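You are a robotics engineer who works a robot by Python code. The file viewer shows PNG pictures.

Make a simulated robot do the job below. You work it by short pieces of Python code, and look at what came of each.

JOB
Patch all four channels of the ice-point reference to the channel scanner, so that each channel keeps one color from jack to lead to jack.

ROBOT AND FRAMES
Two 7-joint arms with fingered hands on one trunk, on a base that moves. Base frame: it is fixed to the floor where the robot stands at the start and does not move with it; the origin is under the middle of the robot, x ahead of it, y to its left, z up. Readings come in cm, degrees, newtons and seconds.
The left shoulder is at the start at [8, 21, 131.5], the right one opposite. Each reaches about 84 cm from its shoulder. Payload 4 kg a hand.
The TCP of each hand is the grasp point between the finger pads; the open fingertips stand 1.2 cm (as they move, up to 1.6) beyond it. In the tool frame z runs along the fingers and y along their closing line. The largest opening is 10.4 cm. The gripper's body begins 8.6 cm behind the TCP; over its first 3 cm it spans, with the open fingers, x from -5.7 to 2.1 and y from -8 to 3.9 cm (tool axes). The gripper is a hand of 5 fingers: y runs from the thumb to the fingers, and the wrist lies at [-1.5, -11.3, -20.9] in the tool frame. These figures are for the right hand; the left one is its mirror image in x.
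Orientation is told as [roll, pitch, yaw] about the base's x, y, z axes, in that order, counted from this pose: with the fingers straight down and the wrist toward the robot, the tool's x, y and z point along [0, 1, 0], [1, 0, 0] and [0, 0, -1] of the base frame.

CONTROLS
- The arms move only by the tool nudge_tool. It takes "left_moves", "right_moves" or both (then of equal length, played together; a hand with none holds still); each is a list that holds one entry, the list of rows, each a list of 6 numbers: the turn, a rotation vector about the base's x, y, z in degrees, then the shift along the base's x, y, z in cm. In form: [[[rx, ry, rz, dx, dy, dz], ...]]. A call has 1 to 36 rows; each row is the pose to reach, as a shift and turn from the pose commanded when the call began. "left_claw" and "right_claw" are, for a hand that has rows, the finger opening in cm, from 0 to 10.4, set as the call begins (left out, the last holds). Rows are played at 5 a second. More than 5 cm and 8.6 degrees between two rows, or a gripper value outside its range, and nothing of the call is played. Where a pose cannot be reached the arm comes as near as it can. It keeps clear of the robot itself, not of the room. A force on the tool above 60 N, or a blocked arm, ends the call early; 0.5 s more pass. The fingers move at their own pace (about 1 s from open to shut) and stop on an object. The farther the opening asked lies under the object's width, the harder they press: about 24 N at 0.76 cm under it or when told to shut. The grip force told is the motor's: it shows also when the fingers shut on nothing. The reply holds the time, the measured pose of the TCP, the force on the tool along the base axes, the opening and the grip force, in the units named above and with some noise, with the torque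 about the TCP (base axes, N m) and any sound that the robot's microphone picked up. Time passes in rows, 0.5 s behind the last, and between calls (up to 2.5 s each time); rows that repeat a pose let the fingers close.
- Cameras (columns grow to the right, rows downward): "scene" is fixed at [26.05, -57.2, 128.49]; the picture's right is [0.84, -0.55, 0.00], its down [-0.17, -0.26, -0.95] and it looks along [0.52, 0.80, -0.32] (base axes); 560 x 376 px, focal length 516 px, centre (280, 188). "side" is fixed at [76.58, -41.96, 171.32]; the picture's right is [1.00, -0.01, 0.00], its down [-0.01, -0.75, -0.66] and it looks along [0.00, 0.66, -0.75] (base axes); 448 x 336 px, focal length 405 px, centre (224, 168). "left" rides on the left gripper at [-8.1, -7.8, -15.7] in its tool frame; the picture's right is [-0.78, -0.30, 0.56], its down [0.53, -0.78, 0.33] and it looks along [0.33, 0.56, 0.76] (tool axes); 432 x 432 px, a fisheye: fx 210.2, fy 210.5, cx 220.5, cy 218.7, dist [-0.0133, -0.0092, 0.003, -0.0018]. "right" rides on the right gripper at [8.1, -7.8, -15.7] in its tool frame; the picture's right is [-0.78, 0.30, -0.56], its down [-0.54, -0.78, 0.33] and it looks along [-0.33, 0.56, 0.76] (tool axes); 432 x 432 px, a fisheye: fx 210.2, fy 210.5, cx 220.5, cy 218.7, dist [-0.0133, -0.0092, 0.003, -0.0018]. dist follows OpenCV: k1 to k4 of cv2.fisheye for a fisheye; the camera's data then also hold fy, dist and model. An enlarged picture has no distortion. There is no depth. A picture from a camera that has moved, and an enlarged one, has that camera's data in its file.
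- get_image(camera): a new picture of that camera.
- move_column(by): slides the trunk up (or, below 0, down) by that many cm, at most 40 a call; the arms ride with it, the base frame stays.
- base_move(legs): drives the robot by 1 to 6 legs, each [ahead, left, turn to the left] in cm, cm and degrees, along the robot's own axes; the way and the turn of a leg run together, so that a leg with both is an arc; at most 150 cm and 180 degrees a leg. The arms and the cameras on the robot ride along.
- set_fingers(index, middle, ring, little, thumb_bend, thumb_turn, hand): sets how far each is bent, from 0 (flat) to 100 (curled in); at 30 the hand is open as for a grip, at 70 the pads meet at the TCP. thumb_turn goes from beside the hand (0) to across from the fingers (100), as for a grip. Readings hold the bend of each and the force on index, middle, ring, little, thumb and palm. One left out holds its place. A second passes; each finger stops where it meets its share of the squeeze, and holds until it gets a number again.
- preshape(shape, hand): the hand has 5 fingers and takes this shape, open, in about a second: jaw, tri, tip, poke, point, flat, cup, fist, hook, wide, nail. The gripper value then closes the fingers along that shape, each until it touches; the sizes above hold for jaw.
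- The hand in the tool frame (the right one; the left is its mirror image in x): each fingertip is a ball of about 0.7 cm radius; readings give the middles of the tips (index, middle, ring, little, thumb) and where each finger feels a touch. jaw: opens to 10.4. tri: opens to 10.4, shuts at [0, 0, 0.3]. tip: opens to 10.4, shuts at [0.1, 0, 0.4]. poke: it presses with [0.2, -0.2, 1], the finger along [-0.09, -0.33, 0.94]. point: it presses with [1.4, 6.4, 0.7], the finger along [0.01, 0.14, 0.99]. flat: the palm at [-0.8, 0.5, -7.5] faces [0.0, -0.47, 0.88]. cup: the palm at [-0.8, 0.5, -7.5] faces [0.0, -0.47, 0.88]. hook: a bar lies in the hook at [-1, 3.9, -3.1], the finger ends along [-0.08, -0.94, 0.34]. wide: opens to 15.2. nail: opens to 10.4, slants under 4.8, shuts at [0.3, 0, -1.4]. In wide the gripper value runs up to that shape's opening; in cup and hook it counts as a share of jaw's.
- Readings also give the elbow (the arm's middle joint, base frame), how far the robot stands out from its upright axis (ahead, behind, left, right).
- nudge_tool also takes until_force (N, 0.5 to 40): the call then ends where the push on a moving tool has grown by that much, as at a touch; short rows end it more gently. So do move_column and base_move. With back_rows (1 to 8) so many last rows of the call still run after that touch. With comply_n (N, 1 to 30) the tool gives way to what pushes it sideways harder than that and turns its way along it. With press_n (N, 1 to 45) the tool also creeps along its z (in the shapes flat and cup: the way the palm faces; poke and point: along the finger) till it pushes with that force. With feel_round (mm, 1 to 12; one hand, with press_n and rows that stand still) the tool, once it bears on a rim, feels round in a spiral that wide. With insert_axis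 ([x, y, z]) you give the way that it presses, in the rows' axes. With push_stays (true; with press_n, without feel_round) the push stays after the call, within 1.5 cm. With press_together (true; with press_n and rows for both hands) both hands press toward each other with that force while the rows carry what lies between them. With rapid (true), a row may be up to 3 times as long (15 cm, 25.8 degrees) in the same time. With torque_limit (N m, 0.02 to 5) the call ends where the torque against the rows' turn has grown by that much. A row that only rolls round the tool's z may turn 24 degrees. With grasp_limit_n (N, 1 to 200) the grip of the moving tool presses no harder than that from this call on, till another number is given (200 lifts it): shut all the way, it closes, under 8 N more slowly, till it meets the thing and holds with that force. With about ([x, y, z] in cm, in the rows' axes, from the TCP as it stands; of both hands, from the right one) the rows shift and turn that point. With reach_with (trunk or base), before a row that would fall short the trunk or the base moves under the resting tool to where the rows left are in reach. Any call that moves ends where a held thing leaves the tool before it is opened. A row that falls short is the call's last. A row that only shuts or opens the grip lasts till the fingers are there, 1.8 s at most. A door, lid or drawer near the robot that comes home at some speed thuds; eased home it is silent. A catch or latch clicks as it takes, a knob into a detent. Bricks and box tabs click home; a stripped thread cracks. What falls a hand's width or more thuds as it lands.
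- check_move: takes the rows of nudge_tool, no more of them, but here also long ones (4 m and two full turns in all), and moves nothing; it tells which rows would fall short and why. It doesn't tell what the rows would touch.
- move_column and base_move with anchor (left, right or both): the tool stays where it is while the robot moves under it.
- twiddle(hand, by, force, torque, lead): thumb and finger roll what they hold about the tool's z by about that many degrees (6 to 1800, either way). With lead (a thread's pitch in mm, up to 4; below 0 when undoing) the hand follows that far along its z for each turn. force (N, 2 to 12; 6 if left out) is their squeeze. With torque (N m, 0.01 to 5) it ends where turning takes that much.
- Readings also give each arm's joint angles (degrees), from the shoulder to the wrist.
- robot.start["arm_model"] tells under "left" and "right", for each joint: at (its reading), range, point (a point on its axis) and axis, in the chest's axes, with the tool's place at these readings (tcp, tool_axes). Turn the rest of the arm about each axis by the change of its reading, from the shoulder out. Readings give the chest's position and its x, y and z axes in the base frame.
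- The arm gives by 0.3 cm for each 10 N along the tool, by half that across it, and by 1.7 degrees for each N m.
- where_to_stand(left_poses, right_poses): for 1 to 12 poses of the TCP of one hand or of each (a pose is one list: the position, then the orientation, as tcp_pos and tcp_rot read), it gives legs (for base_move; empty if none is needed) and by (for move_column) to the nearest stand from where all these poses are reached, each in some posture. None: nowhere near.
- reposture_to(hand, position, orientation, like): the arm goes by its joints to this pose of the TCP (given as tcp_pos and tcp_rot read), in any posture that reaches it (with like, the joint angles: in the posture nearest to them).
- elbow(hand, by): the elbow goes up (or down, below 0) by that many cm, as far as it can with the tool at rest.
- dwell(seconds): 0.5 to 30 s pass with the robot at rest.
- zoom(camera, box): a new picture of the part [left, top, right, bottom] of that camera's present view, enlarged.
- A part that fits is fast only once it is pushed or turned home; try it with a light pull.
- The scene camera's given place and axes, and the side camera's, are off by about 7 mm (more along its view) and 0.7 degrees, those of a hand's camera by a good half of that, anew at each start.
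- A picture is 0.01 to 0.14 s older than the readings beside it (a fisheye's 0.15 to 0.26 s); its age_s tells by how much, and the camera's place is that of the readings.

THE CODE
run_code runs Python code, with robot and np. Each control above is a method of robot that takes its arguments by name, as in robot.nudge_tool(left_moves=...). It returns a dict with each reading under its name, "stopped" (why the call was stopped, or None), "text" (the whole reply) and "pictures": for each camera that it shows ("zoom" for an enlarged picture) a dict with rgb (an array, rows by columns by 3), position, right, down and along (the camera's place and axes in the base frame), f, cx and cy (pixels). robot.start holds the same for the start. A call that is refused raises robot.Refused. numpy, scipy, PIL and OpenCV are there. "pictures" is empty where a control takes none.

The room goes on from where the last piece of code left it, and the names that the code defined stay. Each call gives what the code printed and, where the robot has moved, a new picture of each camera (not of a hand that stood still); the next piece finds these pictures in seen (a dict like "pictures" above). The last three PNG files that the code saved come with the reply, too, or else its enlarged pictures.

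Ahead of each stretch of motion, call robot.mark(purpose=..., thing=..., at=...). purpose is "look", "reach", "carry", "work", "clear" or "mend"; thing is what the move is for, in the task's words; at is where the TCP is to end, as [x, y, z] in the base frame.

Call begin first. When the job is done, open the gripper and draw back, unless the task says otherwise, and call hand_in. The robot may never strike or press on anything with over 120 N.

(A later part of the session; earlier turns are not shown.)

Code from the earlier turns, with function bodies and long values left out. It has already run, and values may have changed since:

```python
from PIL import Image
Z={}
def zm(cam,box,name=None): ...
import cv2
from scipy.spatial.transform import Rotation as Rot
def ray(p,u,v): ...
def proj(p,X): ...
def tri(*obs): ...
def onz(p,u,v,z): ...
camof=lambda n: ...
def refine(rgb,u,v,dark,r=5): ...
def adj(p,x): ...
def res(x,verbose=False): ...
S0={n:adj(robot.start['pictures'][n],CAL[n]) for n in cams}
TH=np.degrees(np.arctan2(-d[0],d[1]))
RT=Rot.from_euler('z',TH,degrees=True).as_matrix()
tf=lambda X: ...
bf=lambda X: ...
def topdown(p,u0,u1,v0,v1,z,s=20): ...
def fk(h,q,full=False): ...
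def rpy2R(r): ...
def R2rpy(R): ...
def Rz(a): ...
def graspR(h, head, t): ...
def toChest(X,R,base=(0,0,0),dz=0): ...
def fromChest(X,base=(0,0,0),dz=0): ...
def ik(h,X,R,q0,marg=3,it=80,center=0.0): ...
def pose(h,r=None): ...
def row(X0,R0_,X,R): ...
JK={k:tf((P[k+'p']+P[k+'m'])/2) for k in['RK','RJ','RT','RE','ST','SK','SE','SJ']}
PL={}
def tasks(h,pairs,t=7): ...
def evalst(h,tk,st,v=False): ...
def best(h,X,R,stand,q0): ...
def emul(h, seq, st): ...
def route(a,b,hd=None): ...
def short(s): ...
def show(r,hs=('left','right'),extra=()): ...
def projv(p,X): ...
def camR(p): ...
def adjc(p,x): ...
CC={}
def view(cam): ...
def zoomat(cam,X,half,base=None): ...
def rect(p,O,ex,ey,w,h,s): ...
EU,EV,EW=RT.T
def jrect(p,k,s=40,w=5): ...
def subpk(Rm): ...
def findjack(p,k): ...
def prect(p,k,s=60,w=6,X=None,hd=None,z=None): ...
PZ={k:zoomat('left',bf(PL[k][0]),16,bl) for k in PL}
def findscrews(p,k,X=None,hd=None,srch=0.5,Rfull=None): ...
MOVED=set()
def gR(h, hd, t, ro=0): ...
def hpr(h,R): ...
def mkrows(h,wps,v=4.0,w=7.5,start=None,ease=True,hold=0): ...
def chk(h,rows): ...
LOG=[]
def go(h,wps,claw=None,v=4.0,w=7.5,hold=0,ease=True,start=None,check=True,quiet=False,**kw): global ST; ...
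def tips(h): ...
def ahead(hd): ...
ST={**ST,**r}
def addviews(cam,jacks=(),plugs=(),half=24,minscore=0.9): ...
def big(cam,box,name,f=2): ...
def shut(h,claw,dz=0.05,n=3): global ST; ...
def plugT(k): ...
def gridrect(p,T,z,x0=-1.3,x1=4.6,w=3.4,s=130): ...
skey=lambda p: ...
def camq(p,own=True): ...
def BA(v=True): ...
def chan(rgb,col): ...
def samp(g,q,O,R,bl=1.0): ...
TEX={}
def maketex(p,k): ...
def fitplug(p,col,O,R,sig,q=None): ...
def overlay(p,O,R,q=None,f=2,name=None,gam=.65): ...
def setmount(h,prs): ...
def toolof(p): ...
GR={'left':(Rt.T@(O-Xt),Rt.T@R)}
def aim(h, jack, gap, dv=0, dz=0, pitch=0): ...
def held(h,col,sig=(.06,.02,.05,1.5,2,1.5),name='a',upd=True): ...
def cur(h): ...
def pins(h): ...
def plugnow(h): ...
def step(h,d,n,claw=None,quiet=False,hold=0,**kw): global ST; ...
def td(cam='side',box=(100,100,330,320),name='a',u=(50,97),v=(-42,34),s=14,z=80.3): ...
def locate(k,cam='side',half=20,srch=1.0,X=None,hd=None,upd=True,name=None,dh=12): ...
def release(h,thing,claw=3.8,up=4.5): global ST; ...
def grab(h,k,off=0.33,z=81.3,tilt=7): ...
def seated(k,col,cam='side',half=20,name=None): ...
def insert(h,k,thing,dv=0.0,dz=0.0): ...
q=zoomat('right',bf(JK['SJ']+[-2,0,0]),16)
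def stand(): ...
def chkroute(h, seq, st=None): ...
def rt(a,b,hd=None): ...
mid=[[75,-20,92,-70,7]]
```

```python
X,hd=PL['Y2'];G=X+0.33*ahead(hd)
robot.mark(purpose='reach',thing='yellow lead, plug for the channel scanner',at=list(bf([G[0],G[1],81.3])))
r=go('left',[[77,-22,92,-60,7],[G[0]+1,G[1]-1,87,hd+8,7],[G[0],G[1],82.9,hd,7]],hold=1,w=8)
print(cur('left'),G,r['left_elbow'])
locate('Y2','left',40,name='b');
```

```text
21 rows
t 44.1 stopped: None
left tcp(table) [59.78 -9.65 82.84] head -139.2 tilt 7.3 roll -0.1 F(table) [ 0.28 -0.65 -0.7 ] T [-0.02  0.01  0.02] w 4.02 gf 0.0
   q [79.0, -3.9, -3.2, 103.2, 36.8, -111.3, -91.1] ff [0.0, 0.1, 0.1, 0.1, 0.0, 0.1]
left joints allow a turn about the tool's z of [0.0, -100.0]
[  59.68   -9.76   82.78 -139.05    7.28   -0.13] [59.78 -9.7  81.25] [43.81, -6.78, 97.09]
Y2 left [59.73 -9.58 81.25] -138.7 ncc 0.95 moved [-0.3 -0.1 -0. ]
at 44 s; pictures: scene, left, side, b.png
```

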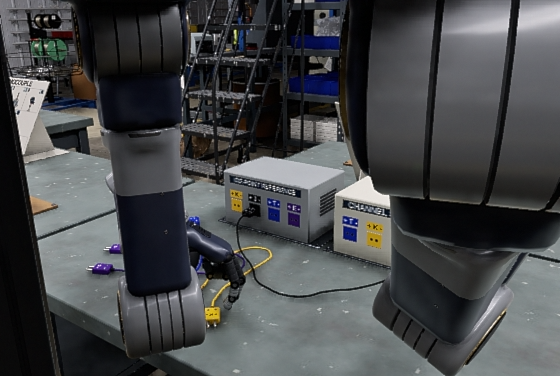

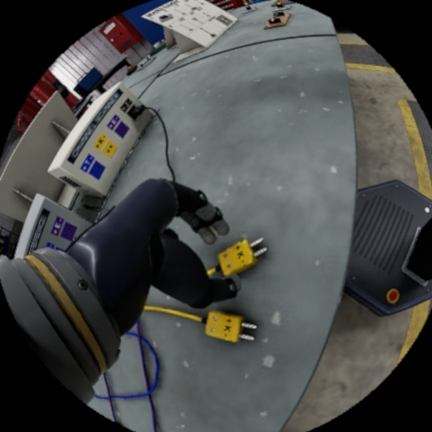

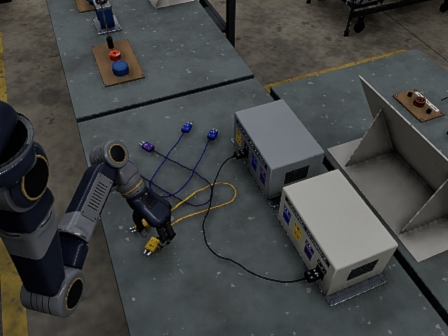

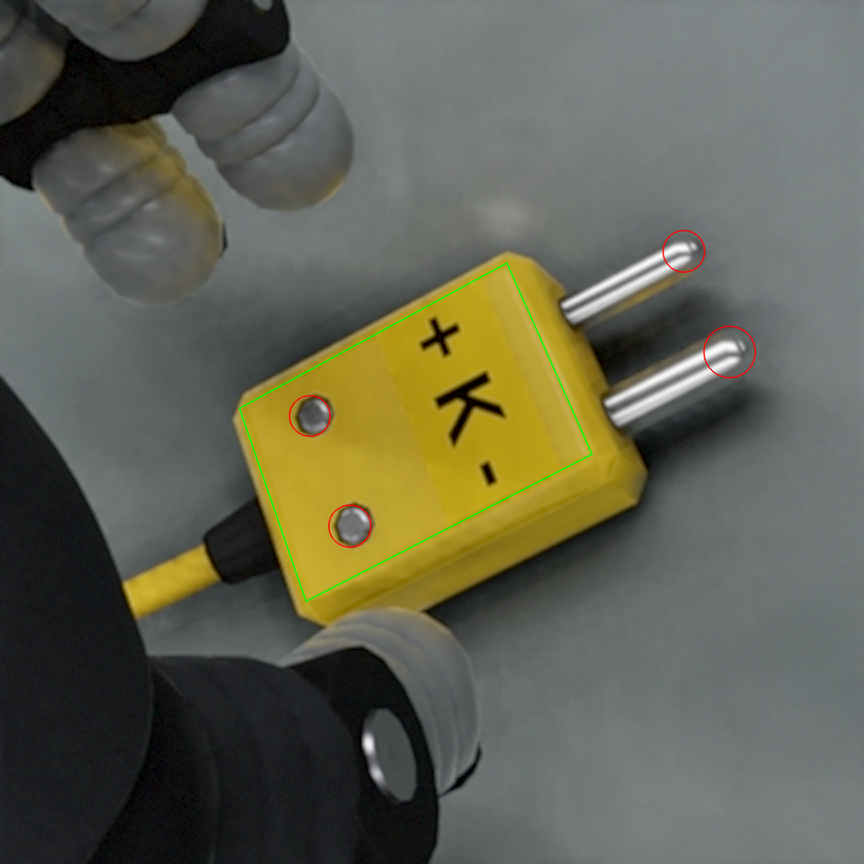

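```python
grab('left','Y2')
c=cur('left');WP=[[c[0]+.5,c[1]-.5,85.5,c[3]+8,7],[69,-18,89,-80,7],[80,-23.5,87.5,-15,7],aim('left','SK',3.0),aim('left','SK',1.0)]
print(chk('left',mkrows('left',WP,v=3,w=8)))
```

```text
None [  59.59   -9.72   81.5  -138.41    6.76   -0.11] [0.0, 0.0, 0.0, 0.1, 0.0, 0.1]
t 47.2 stopped: None
left tcp(table) [59.6  -9.78 81.62] head -138.5 tilt 6.8 roll -0.1 F(table) [ 0.28 -0.65 -0.1 ] T [-0.02  0.02  0.01] w 1.76 gf 24.2
   q [79.0, -5.3, -2.7, 101.6, 36.1, -108.6, -93.2] ff [10.4, 11.9, 0.0, 0.1, 22.2, 0.1]
left joints allow a turn about the tool's z of [10.0, -90.0]
[[-0.88, 1.6, 0.4], [0.78, 1.62, 0.45], [2.54, -0.68, -6.29], [3.54, -0.77, -6.72], [-0.01, -1.89, 0.29]]
[[-0.89, 1.24, 0.45], [0.79, 1.25, 0.41], None, None, [-0.01, -1.42, 0.24]]
plug [59.79 -9.52 81.24] [-0.09 -0.01 -0.01 -0.3  -0.01 -0.2 ] ncc 0.899 in tool [ 0.32 -0.04  0.23]
every row is in reach
left fingertips at the last pose, as now bent (base frame): [[90.4, 11.8, 86.0], [88.9, 11.2, 85.8], [87.4, 8.1, 92.2], [86.4, 7.6, 92.6], [90.8, 8.3, 85.9]]
at 47 s; pictures: scene, left, side, a.png
```

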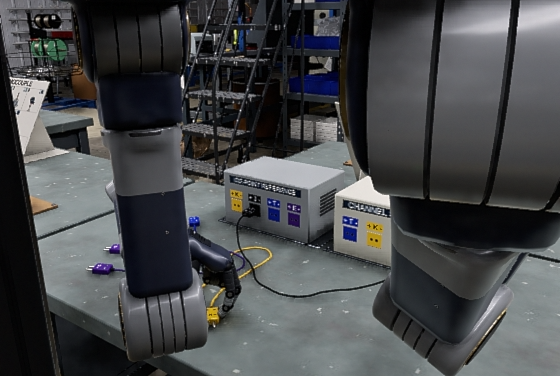

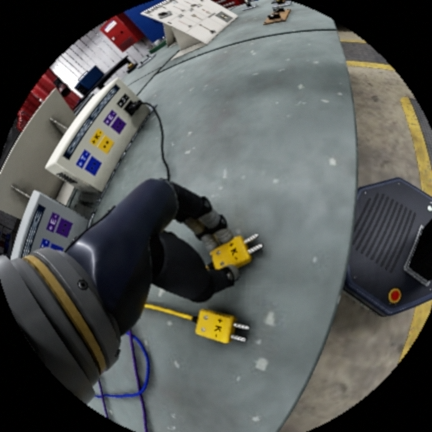

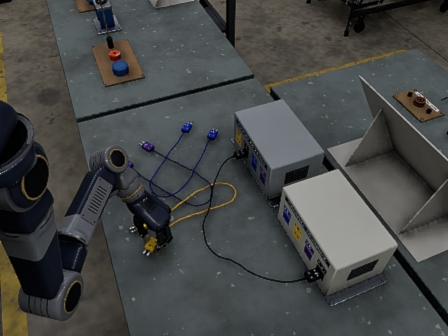

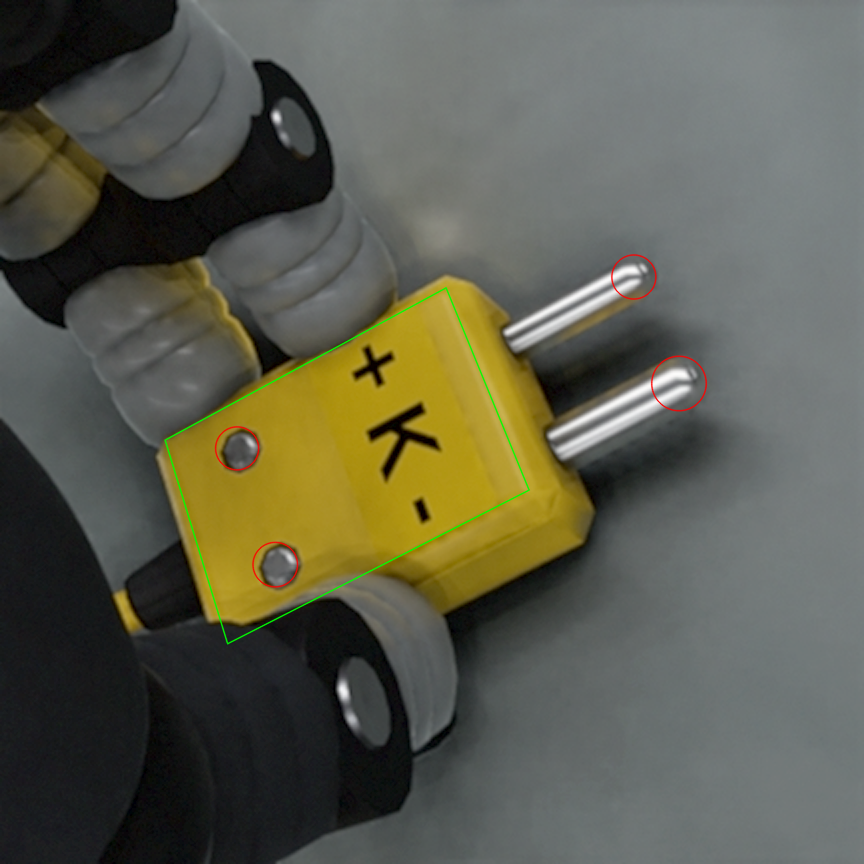

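```python
def closeon(h,k,dz):
    X,hd=PL[k]
    r=shut(h,1.0,dz=dz,n=4);print(r[h+'_touch'])
    b=view(h);b['cam']=h;p=zoomat(h,bf(X+1.7*ahead(hd)),40,b)
    O,R,x,ncc=fitplug(p,k[0],bf(X),RT@Rz(hd),[.4,.4,.005,.3,.3,5])
    Xt,Rt=toolof(b);GR[h]=(Rt.T@(O-Xt),Rt.T@R);MOVED.add(k)
    print('plug',tf(O),x,'ncc %.3f'%ncc,'in tool',GR[h][0]);overlay(p,O,R,name='a')
robot.mark(purpose='mend',thing='yellow lead, deeper grip on the plug',at=list(bf(cur('left')[:3]-[0,0,.25])))
r=robot.nudge_tool(left_moves=[[[0,0,0,0,0,z] for z in(0,-.08,-.18,-.28,-.38)]],left_claw=3.1,until_force=2.5);ST={**ST,**r};show(r,('left',));print(cur('left'))
closeon('left','Y2',0.03 if r['stopped'] else 0)
```

```text
t 49.7 stopped: stopped in row 5 (left hand): the force on the tool changed by as much as was asked; the commanded pose now lies on the row's line, as far along as the tool got
left tcp(table) [59.57 -9.87 81.43] head -138.5 tilt 6.8 roll -0.1 F(table) [0.52 0.23 2.5 ] T [-0.02 -0.06  0.04] w 3.06 gf 0.0
   q [79.0, -5.3, -2.6, 101.4, 36.2, -108.4, -93.5] ff [0.1, 1.8, 0.0, 0.0, 0.0, 0.0]
left joints allow a turn about the tool's z of [10.0, -100.0]
stopped in row 5 (left hand) the force on the tool changed by as much as was asked; the commanded pose now lies on the row's line, as far along as the tool got
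[  59.52   -9.97   81.27 -138.53    6.84    0.07]
t 51.1 stopped: None
left tcp(table) [59.54 -9.76 81.25] head -138.5 tilt 6.9 roll -0.2 F(table) [ 0.19 -0.07  0.9 ] T [-0.03  0.    0.01] w 2.05 gf 23.8
   q [79.0, -5.3, -2.5, 101.4, 36.1, -108.4, -93.6] ff [11.1, 10.9, 0.0, 0.0, 21.8, 0.0]
left joints allow a turn about the tool's z of [10.0, -100.0]
[[-0.79, 1.71, 0.38], [0.99, 1.68, 0.31], [2.45, -0.6, -6.35], [3.59, -0.8, -6.92], [0.0, -1.8, 0.19]]
[[-0.82, 1.21, 0.33], [0.95, 1.3, 0.39], None, None, [-0.02, -1.35, 0.28]]
plug [59.68 -9.7  81.25] [ 0.11  0.05 -0.   -0.22 -0.21  0.23] ncc 0.914 in tool [ 0.31 -0.03 -0.07]
at 51 s; pictures: scene, side, a.png
```

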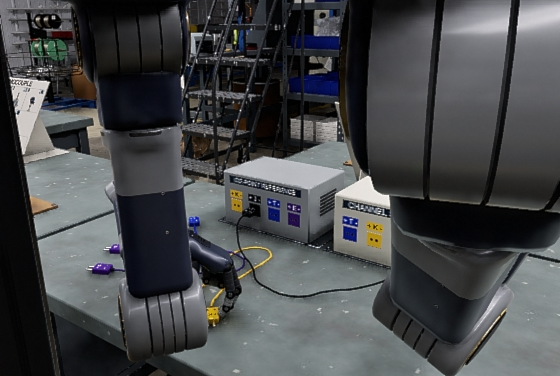

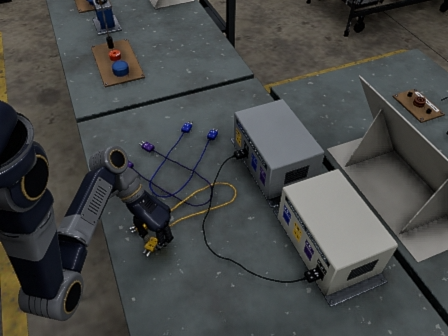

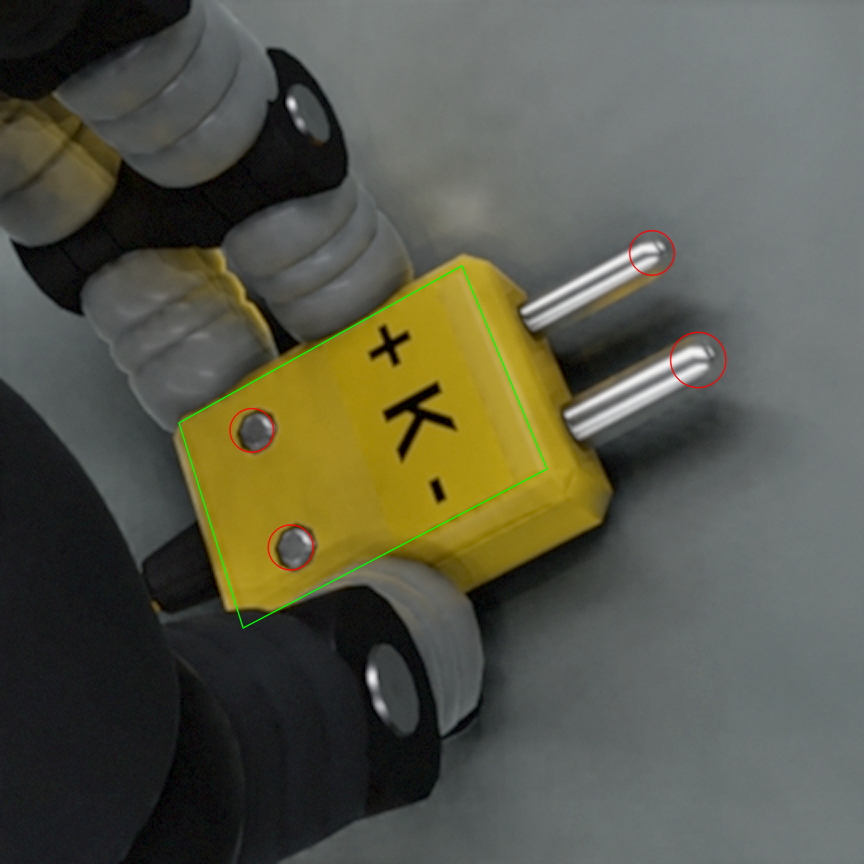

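```python
HT={}
def snap_held(h,col):
    O,R=plugnow(h);p=zoomat(h,O+R@[1.7,0,-.3],40);q=adjc(p,CC[h]);HT[h]={b:samp(chan(p['rgb'],col),q,O,R,b) for b in(1.0,4.0)}
def held2(h,col,**k):
    old=TEX[col];TEX[col]=HT[h]
    try:return held(h,col,sig=(.06,.03,.04,1.5,2,2.5),**k)
    finally:TEX[col]=old
snap_held('left','Y')
robot.mark(purpose='carry',thing='yellow lead, plug for the channel scanner',at=list(bf(aim('left','SK',-1.5)[:3])))
c=cur('left');WP=[[c[0]+.5,c[1]-.5,85.5,c[3]+8,7],[69,-18,89,-80,7],[80,-23.5,87.5,-15,7],aim('left','SK',3.0),aim('left','SK',1.0)]
r=go('left',WP,v=3,w=8,hold=1)
held2('left','Y');print('pins - jack',pins('left')-JK['SK'])
q=zoomat('right',bf(JK['SK']+[-2,0,0]),16);im=overlay(q,*plugnow('left'),name='b',f=2)
```

```text
22 rows
t 59.0 stopped: None
left tcp(table) [ 87.73 -23.66  86.18] head -0.1 tilt 6.8 roll 0.3 F(table) [-0.1   0.58  0.6 ] T [0.01 0.02 0.02] w 1.99 gf 23.5
   q [-13.4, 38.7, 26.7, 60.4, -54.4, -96.1, 99.7] ff [10.0, 12.2, 0.0, 0.1, 22.1, 0.0]
left joints allow a turn about the tool's z of [270.0, -80.0]
plug change [-0.   -0.02  0.   -1.43  0.14 -1.41] ncc 0.791 tips at [ 91.56 -23.8   85.67] hpr [-1.39 -0.04 -1.33]
pins - jack [-0.91  0.01  0.21]
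at 59 s; pictures: scene, left, side, a.png, b.png
```

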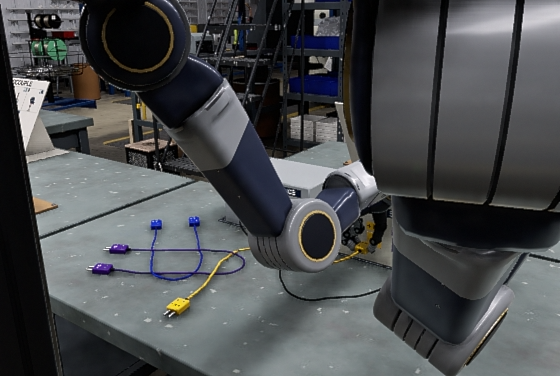

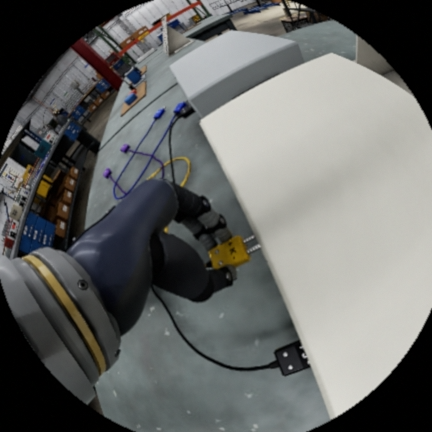

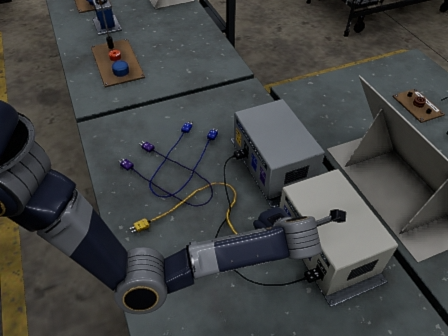

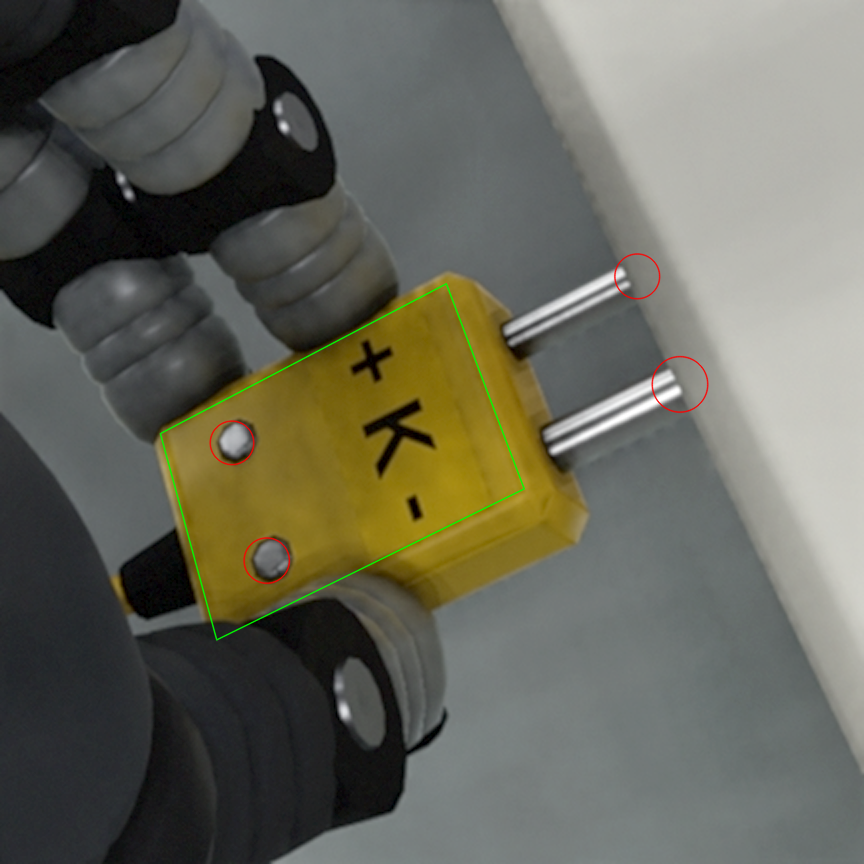

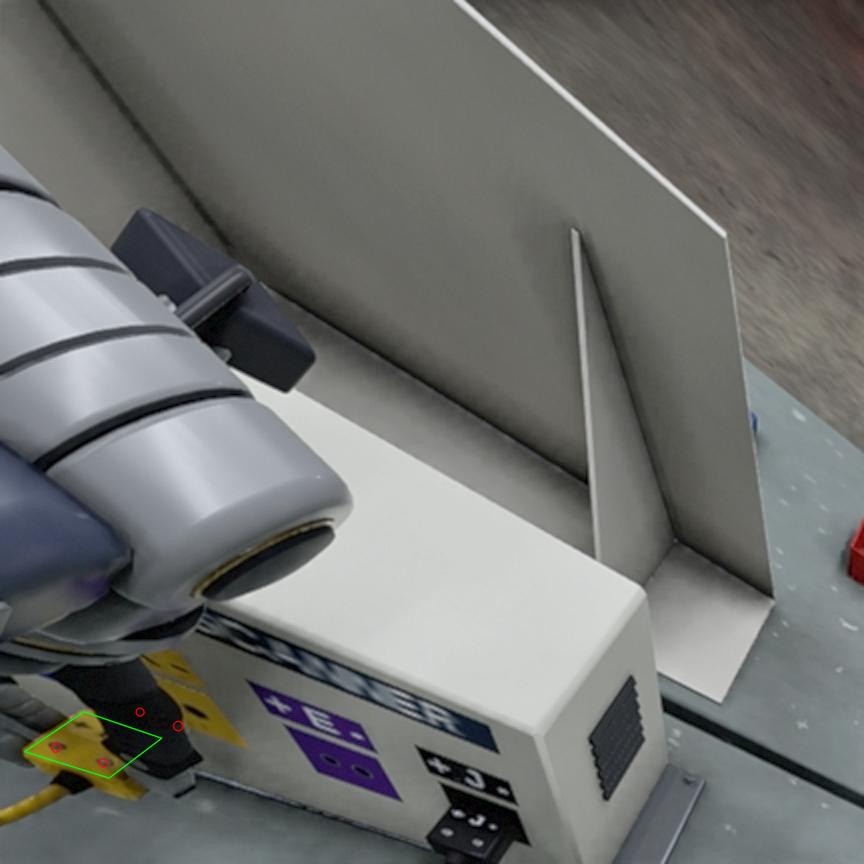

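```python
print(cur('left'),aim('left','SK',1.0))
O,R=plugnow('left');q=zoomat('scene',O+R@[1.5,0,0],24);overlay(q,O,R,name='b',f=2)
O=bf(JK['SJ']+[-2.63,0,.63]);p=zoomat('left',O+EU*.5,36);O2,R2,x,ncc=fitplug(p,'J',O,RT,[.5,.5,.5,.5,.5,1]);print(x,ncc);overlay(p,O2,R2,name='a')
seated('SJ','J');
```

```text
[ 87.75 -23.64  86.27  -0.11   6.77   0.31] [ 87.66 -23.75  86.05   1.13   6.84   1.64]
[ 0.11  0.15  0.47  0.3  -0.17  0.03] 0.65538937
SJ side offset [ 0.07  0.01  0.    0.13 -0.89  0.53] ncc 0.97
at 59 s; pictures: b.png, a.png
```

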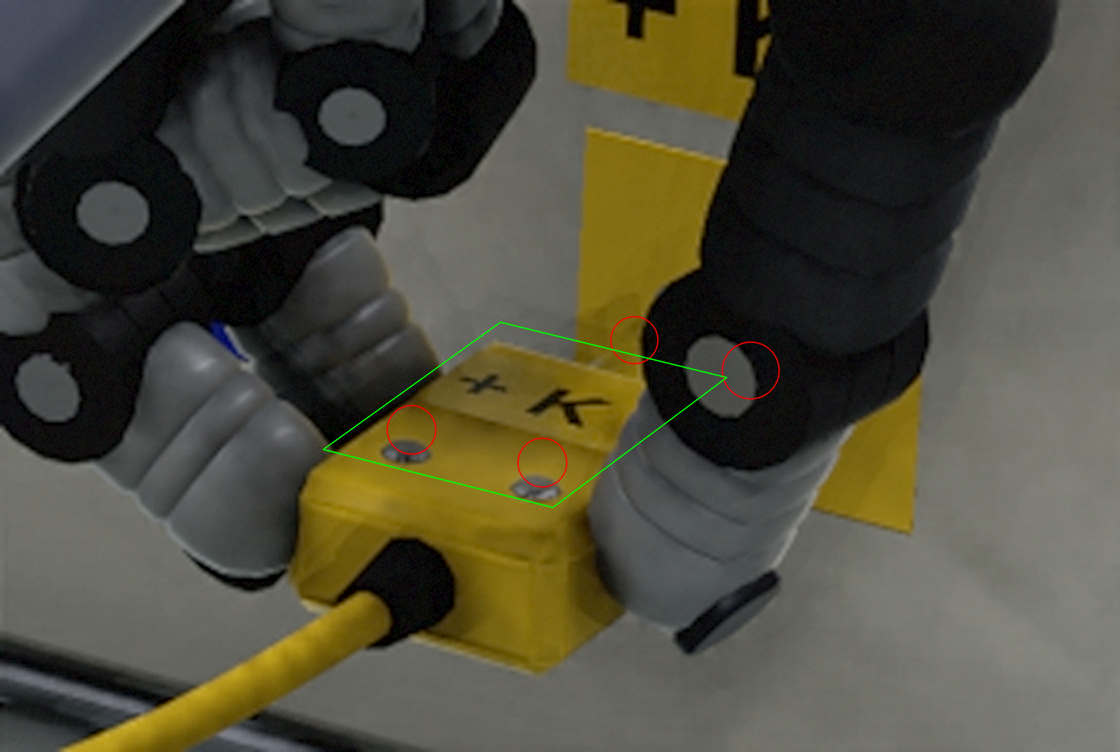

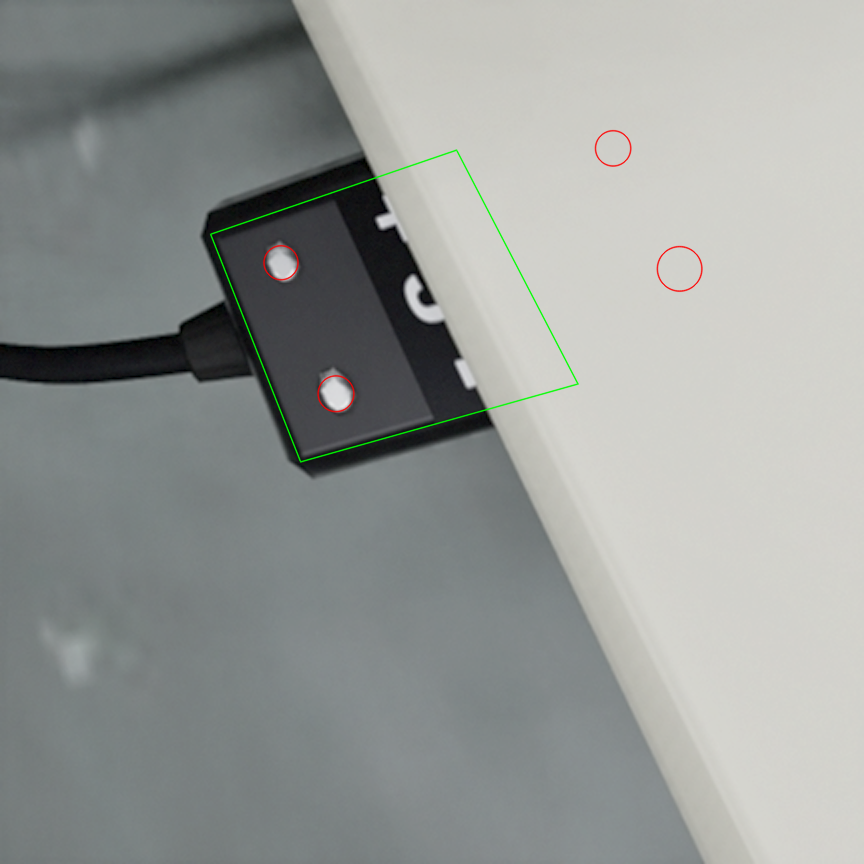

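```python
def fuse(h,col,cams_=('scene',),show_=True):
    # best estimate of the true tool pose: hand camera data and reading averaged, then screws seen by fixed cameras
    c=cur(h);Xr,Rr_=pose(h,ST);c0=c.copy();c[:3]=(c[:3]+tf(Xr))/2
    t,Rg=GR[h];Rt=gR(h,*c[3:]);O=bf(c[:3])+Rt@t;R=Rt@Rg;A_=np.eye(3)/.1**2;b_=np.zeros(3);ps=[]
    for cam in cams_:
        p=zoomat(cam,O+R@[1.5,0,0],24 if cam=='scene' else 20);o,Xs,s=findscrews(p,col,tf(O),0,srch=.6,Rfull=R);sep=np.linalg.norm(Xs[0]-Xs[1])
        e=(Xs[0]+Xs[1])/2-O;d=O-adjc(p,CC[cam])['position'];d/=np.linalg.norm(d);M=np.eye(3)-np.outer(d,d)
        ok=abs(sep-1.2)<.1 and np.linalg.norm(M@e)<.35;print(cam,'score',round(s),'sep',round(sep,2),'off',tf(M@e),ok);ps.append(p)
        if ok:A_+=M/.025**2;b_+=M@e/.025**2
    x=np.linalg.solve(A_,b_);c[:3]+=tf(x)
    print('tool',c,'cam-only',c0[:3],'pins',tf(O+x+R@[4.13,0,-.63]))
    if show_ and ps:Image.fromarray(np.hstack([cv2.resize(overlay(p,O+x,R),(int(600*p['rgb'].shape[1]/p['rgb'].shape[0]),600)) for p in ps])).save('b.png')
    return c
def insert(h,k,thing,start,dv=0.0,dz=0.0):
    robot.mark(purpose='work',thing=thing,at=list(bf(aim(h,k,-1.5)[:3])))
    r=go(h,[aim(h,k,0.45,dv,dz),aim(h,k,-0.8,dv,dz)],v=0.22,w=1.2,ease=False,until_force=6,start=start)
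    if r is None:return
    d=pins(h)-JK[k];print('pins - jack',d)
    if d[0]<0.4:print('NOT IN');return
    r=step(h,[min(1.6,2.15-d[0]),0,0],7,until_force=18);print('pins - jack',pins(h)-JK[k]);return r
c=fuse('left','Y');print(JK['SK'],aim('left','SK',1.0))
```

```text
scene score 67 sep 1.22 off [-0.08  0.01 -0.14] True
tool [ 87.67 -23.64  86.09  -0.11   6.77   0.31] cam-only [ 87.75 -23.64  86.27] pins [ 91.48 -23.8   85.49]
[ 92.47 -23.81  85.45] [ 87.66 -23.75  86.05   1.13   6.84   1.64]
at 59 s; pictures: b.png
```

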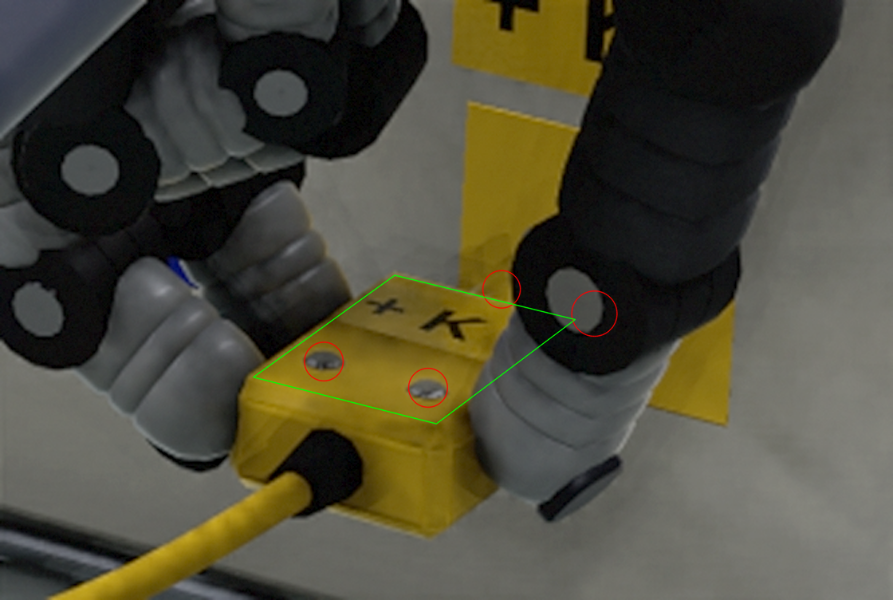

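```python
GR['left']=(GR['left'][0],GR['left'][1]@Rot.from_euler('x',1.3,degrees=True).as_matrix())
r=insert('left','SK','yellow lead, plug into the channel scanner',c,dv=0.04,dz=0.02)
O,R=plugnow('left');q=zoomat('scene',O+R@[1.5,0,0],24);overlay(q,bf(JK['SK']+[-2.63,0,.63]),RT,name='b',f=2);
```

```text
9 rows
t 61.2 stopped: None
left tcp(table) [ 89.25 -23.58  86.16] head 1.1 tilt 6.4 roll 0.4 F(table) [-4.35  0.43  0.2 ] T [ 0.03 -0.08  0.  ] w 1.99 gf 24.1
   q [-11.1, 42.6, 26.5, 53.9, -55.5, -94.9, 101.9] ff [10.2, 12.5, 0.1, 0.0, 21.8, 0.1]
left joints allow a turn about the tool's z of [240.0, -60.0]
pins - jack [ 0.71  0.09 -0.  ]
t 62.8 stopped: None
left tcp(table) [ 90.46 -23.62  86.13] head 1.3 tilt 6.0 roll 0.4 F(table) [-13.02   1.59   2.9 ] T [0.01 0.01 0.1 ] w 2.03 gf 23.7
   q [-9.4, 45.4, 26.1, 49.1, -56.1, -93.9, 102.9] ff [10.9, 12.2, 0.1, 0.0, 21.9, 0.0]
left joints allow a turn about the tool's z of [220.0, -40.0]
heard snap
pins - jack [1.61 0.22 0.06]
at 63 s; pictures: scene, left, side, b.png
```

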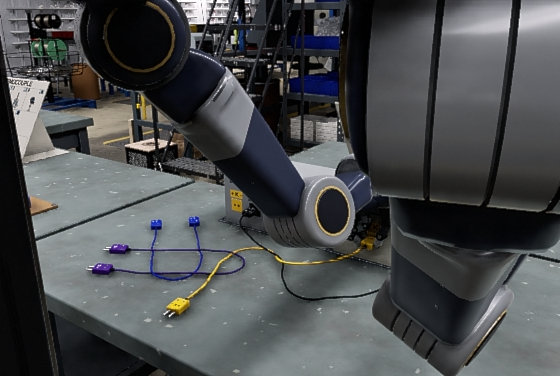

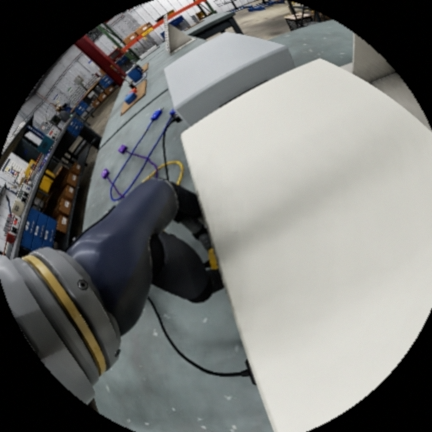

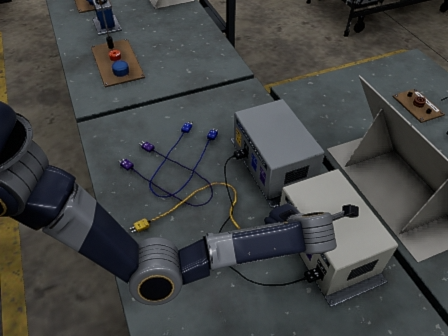

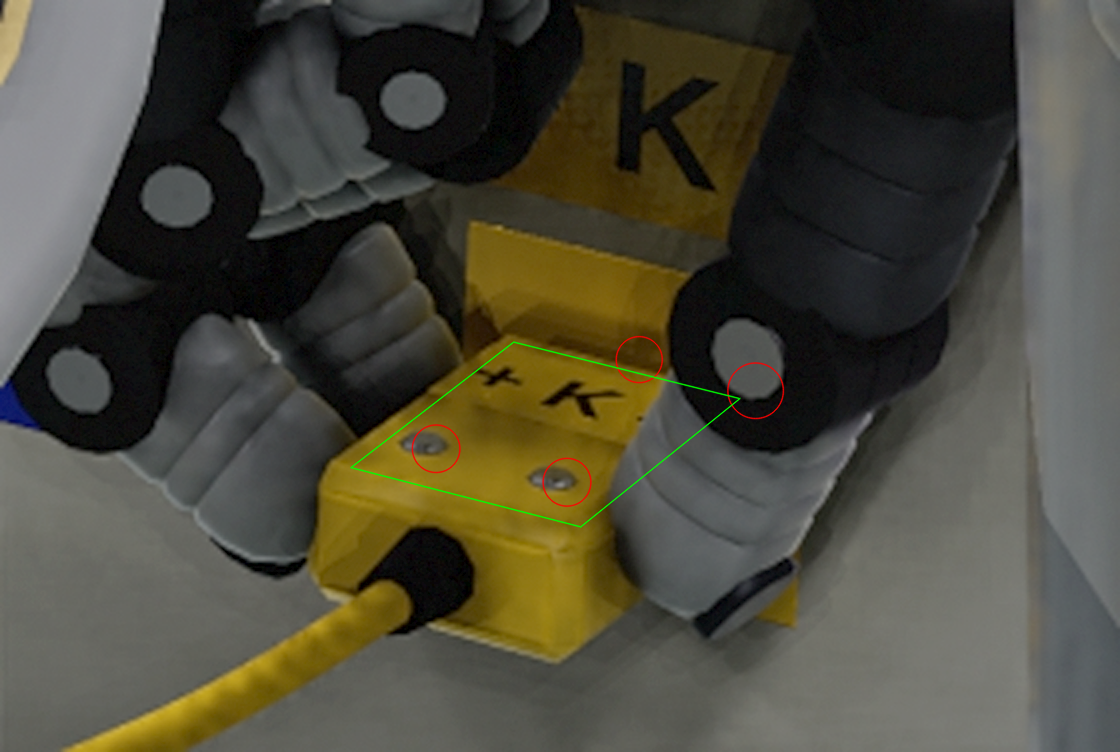

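```python
ps=adjc(S0['side'],np.zeros(6))
print('left table things',[tf(onz(S0['side'],u,v,80)).round(0) for u,v in[(101,86),(143,77),(93,47),(98,35),(121,30)]])
locate('Y1','side');locate('T1','side');locate('T2','side');locate('E1','side');locate('E2','side')
for st in[(24,13,15,-5),(25,12,15,-5),(25,10,20,-5),(25,14,10,-5),(25,10,15,-5),(24,12,22,-5),(26,12,15,-5)]:
    print(st,'Y',chkroute('right',[[65,-3,92,150,7]]+rt('Y1','RK',188),st),'| T',chkroute('right',rt('T1','RT')+rt('T2','ST'),st),'| E',chkroute('right',rt('E1','RE')+[[78,8,91,60,7]]+rt('E2','SE'),st))
pl_=adjc(robot.start['pictures']['left'],CC['left'])
q=adjc(robot.zoom(camera='right',box=[20,320,130,410])['pictures']['zoom'],CC['right'])
l5=adjc(zm('left',[0,0,10,10]) if False else Z['l1'],CC['left'])
pr0=S0['right']
for u,v in[(19,320),(57,306),(87,322),(109,360),(108,378),(98,384),(30,345)]:
    print([ (onz(pr0,u,v,z)[:2]).round(0).tolist() for z in(20,28)],end=' ')
```

```text
left table things [array([60., 61., 80.]), array([75., 61., 80.]), array([62., 88., 80.]), array([65., 96., 80.]), array([75., 97., 80.])]
Y1 side [59.06 -3.16 81.25] -171.6 ncc 0.92 moved [-0.08 -0.06  0.  ]
T1 side [80.65 26.98 81.25] 47.0 ncc 0.97 moved [-0.01  0.04  0.  ]
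T2 side [87.2  20.8  81.25] 47.0 ncc 0.97 moved [-0.01  0.03  0.  ]
E1 side [59.99 18.48 81.25] 116.4 ncc 0.89 moved [-0.01  0.05  0.  ]
E2 side [67.81 23.24 81.25] 120.0 ncc 0.89 moved [0.   0.05 0.  ]
(24, 13, 15, -5) Y ok | T ok | E ok
(25, 12, 15, -5) Y ok | T ok | E ok
(25, 10, 20, -5) Y ok | T ok | E ok
(25, 14, 10, -5) Y row 7 (row 7: joint 4 at its end (1 is at the shoulder); short by 0.8  | T ok | E ok
(25, 10, 15, -5) Y row 7 (row 7: joint 4 at its end (1 is at the shoulder); short by 0.9  | T ok | E ok
(24, 12, 22, -5) Y ok | T ok | E ok
(26, 12, 15, -5) Y ok | T ok | E ok
[[6.0, 26.0], [9.0, 24.0]] [[26.0, 10.0], [27.0, 9.0]] [[27.0, -7.0], [28.0, -7.0]] [[13.0, -24.0], [15.0, -23.0]] [[3.0, -27.0], [6.0, -25.0]] [[-3.0, -23.0], [0.0, -22.0]] [[-2.0, 16.0], [1.0, 14.0]]
at 63 s; pictures: scene, side, 416_zoom.png, 418_zoom.png, 461_zoom.png
```

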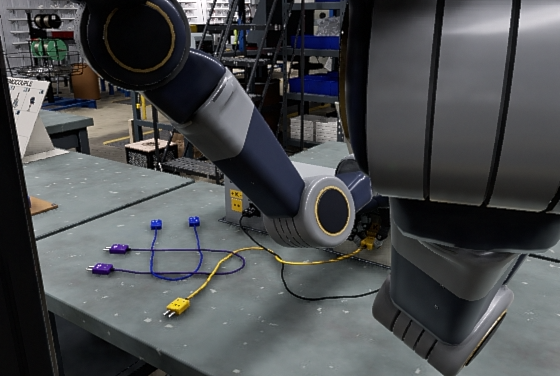

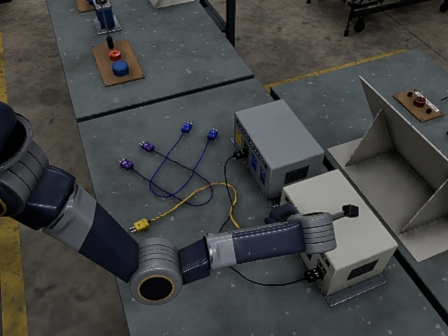

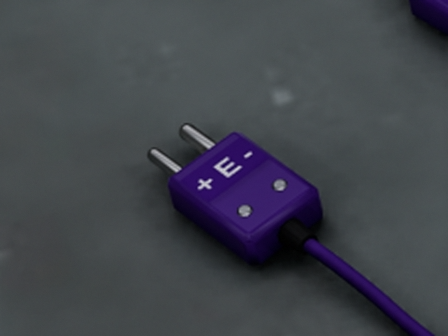

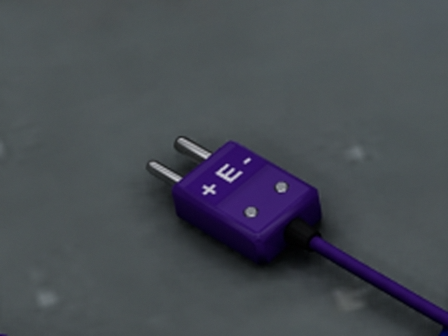

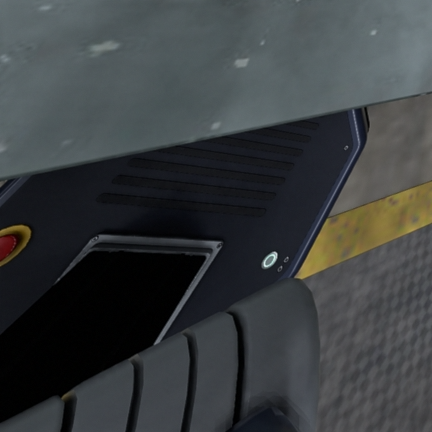

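```python
def relrows(h,wps,start=None):
    c=cur(h) if start is None else start
    D=[[-.35,0,0],[-.45,0,0],[-.5,0,.25],[-.7,0,1.3],[-1.0,0,3.2]]
    s1=c.copy();s1[:3]+=D[-1];R1=mkrows(h,wps,start=s1)[1:]
    return [[0,0,0]+[float(x) for x in bf(d)] for d in D]+[r_[:3]+[float(x) for x in np.array(r_[3:])+bf(D[-1])] for r_ in R1]
def relgo(h,wps,thing,claw=3.8):
    global ST
    rows=relrows(h,wps);t=chk(h,rows)
    if not t.startswith('every'):print(t);return
    robot.mark(purpose='clear',thing=thing,at=list(bf(wps[-1][:3])))
    r=robot.nudge_tool(**{h+'_moves':[rows],h+'_claw':claw});ST={**ST,**r};LOG.append(r);show(r,(h,));return r
c=cur('left')
r=relgo('left',[[c[0]-4,c[1],93,0,7],[76,-21,100,-15,7]],'yellow lead, plug in the channel scanner')
if r:
    s0=stand();d=Rz(-s0[2])@[25-s0[0],12-s0[1],0];print(s0,d)
    robot.mark(purpose='reach',thing='yellow lead, plug for the ice-point reference',at=list(bf(PL['Y1'][0])))
    r=robot.base_move(legs=[[float(d[0]),float(d[1]),0],[0,0,float(17-s0[2])]]);ST={**ST,**r};show(r);print(stand())
```

```text
Traceback (most recent call last):
  File "code56", line 14, in <module>
    r=relgo('left',[[c[0]-4,c[1],93,0,7],[76,-21,100,-15,7]],'yellow lead, plug in the channel scanner')
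  File "code56", line 12, in relgo
    r=robot.nudge_tool(**{h+'_moves':[rows],h+'_claw':claw});ST={**ST,**r};LOG.append(r);show(r,(h,));return r
Refused: row 6 steps farther than a row can; nothing moved
at 63 s; pictures: scene, side
```

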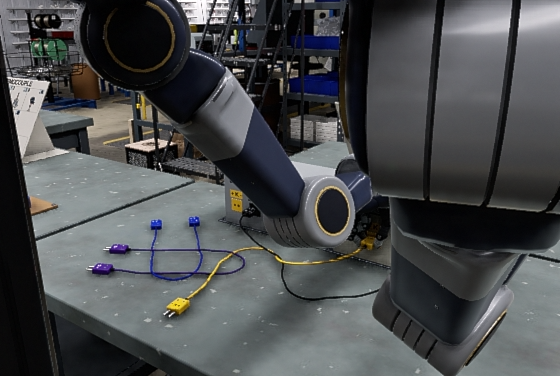

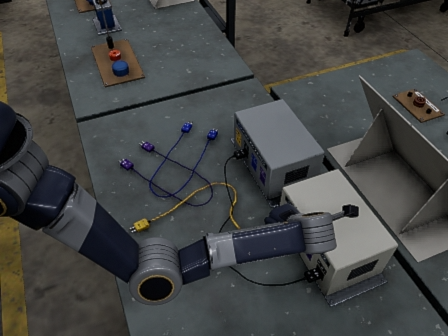

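```python
def relrows(h,wps,start=None):
    c=cur(h) if start is None else start
    D=[[-.35,0,0],[-.45,0,0],[-.5,0,.25],[-.7,0,1.3],[-1.0,0,3.0]]
    s1=c.copy();s1[:3]+=D[-1];R1=mkrows(h,wps,start=s1)
    return [[0,0,0]+[float(x) for x in bf(d)] for d in D]+[r_[:3]+[float(x) for x in np.array(r_[3:])+bf(D[-1])] for r_ in R1]
c=cur('left')
r=relgo('left',[[c[0]-4,c[1],93,0,7],[76,-21,100,-15,7]],'yellow lead, plug in the channel scanner')
if r and not r['stopped']:
    seated('SK','Y','scene',name='b')
    s0=stand();d=Rz(-s0[2])@[25-s0[0],12-s0[1],0];print(s0,d)
    robot.mark(purpose='reach',thing='yellow lead, plug for the ice-point reference',at=list(bf(PL['Y1'][0])))
    r=robot.base_move(legs=[[float(d[0]),float(d[1]),0],[0,0,float(17-s0[2])]]);ST={**ST,**r};show(r);print(stand())
```

```text
t 65.4 stopped: None
left tcp(table) [ 76.42 -21.14  99.93] head -15.2 tilt 7.6 roll -0.3 F(table) [-0.5  -0.45  0.3 ] T [-0.04  0.01  0.  ] w 3.76 gf 0.0
   q [-32.9, 30.3, 39.4, 108.8, -61.2, -109.4, 60.6] ff [0.0, 0.0, 0.0, 0.1, 0.1, 0.0]
left joints allow a turn about the tool's z of [130.0, -140.0]
SK scene offset [ 0.08  0.11 -0.   -0.07 -0.89 -1.14] ncc 0.92
[ 25.33 -35.43 -21.43  -5.  ] [-17.64  44.03   0.  ]
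t 70.1 stopped: None
left tcp(table) [55.97 54.86 99.99] head 23.3 tilt 7.4 roll 0.0 F(table) [ 0.95 -0.59  0.1 ] T [-0.   -0.01 -0.02] w 3.76 gf 0.0
   q [-32.8, 30.5, 39.2, 108.5, -61.6, -109.5, 60.7] ff [0.0, 0.0, 0.0, 0.0, 0.1, 0.1]
right tcp(table) [ 74.71  13.42 109.82] head 107.4 tilt 0.6 roll 0.6 F(table) [0.29 0.74 0.1 ] T [-0.03  0.    0.03] w 10.4 gf 0.0
   q [-37.4, 45.8, 30.3, 114.3, -27.3, -112.4, -12.9] ff [0.0, 0.0, 0.0, 0.0, 0.1, 0.1]
[24.87 11.76 16.97 -5.  ]
at 70 s; pictures: scene, right, left, side, b.png
```

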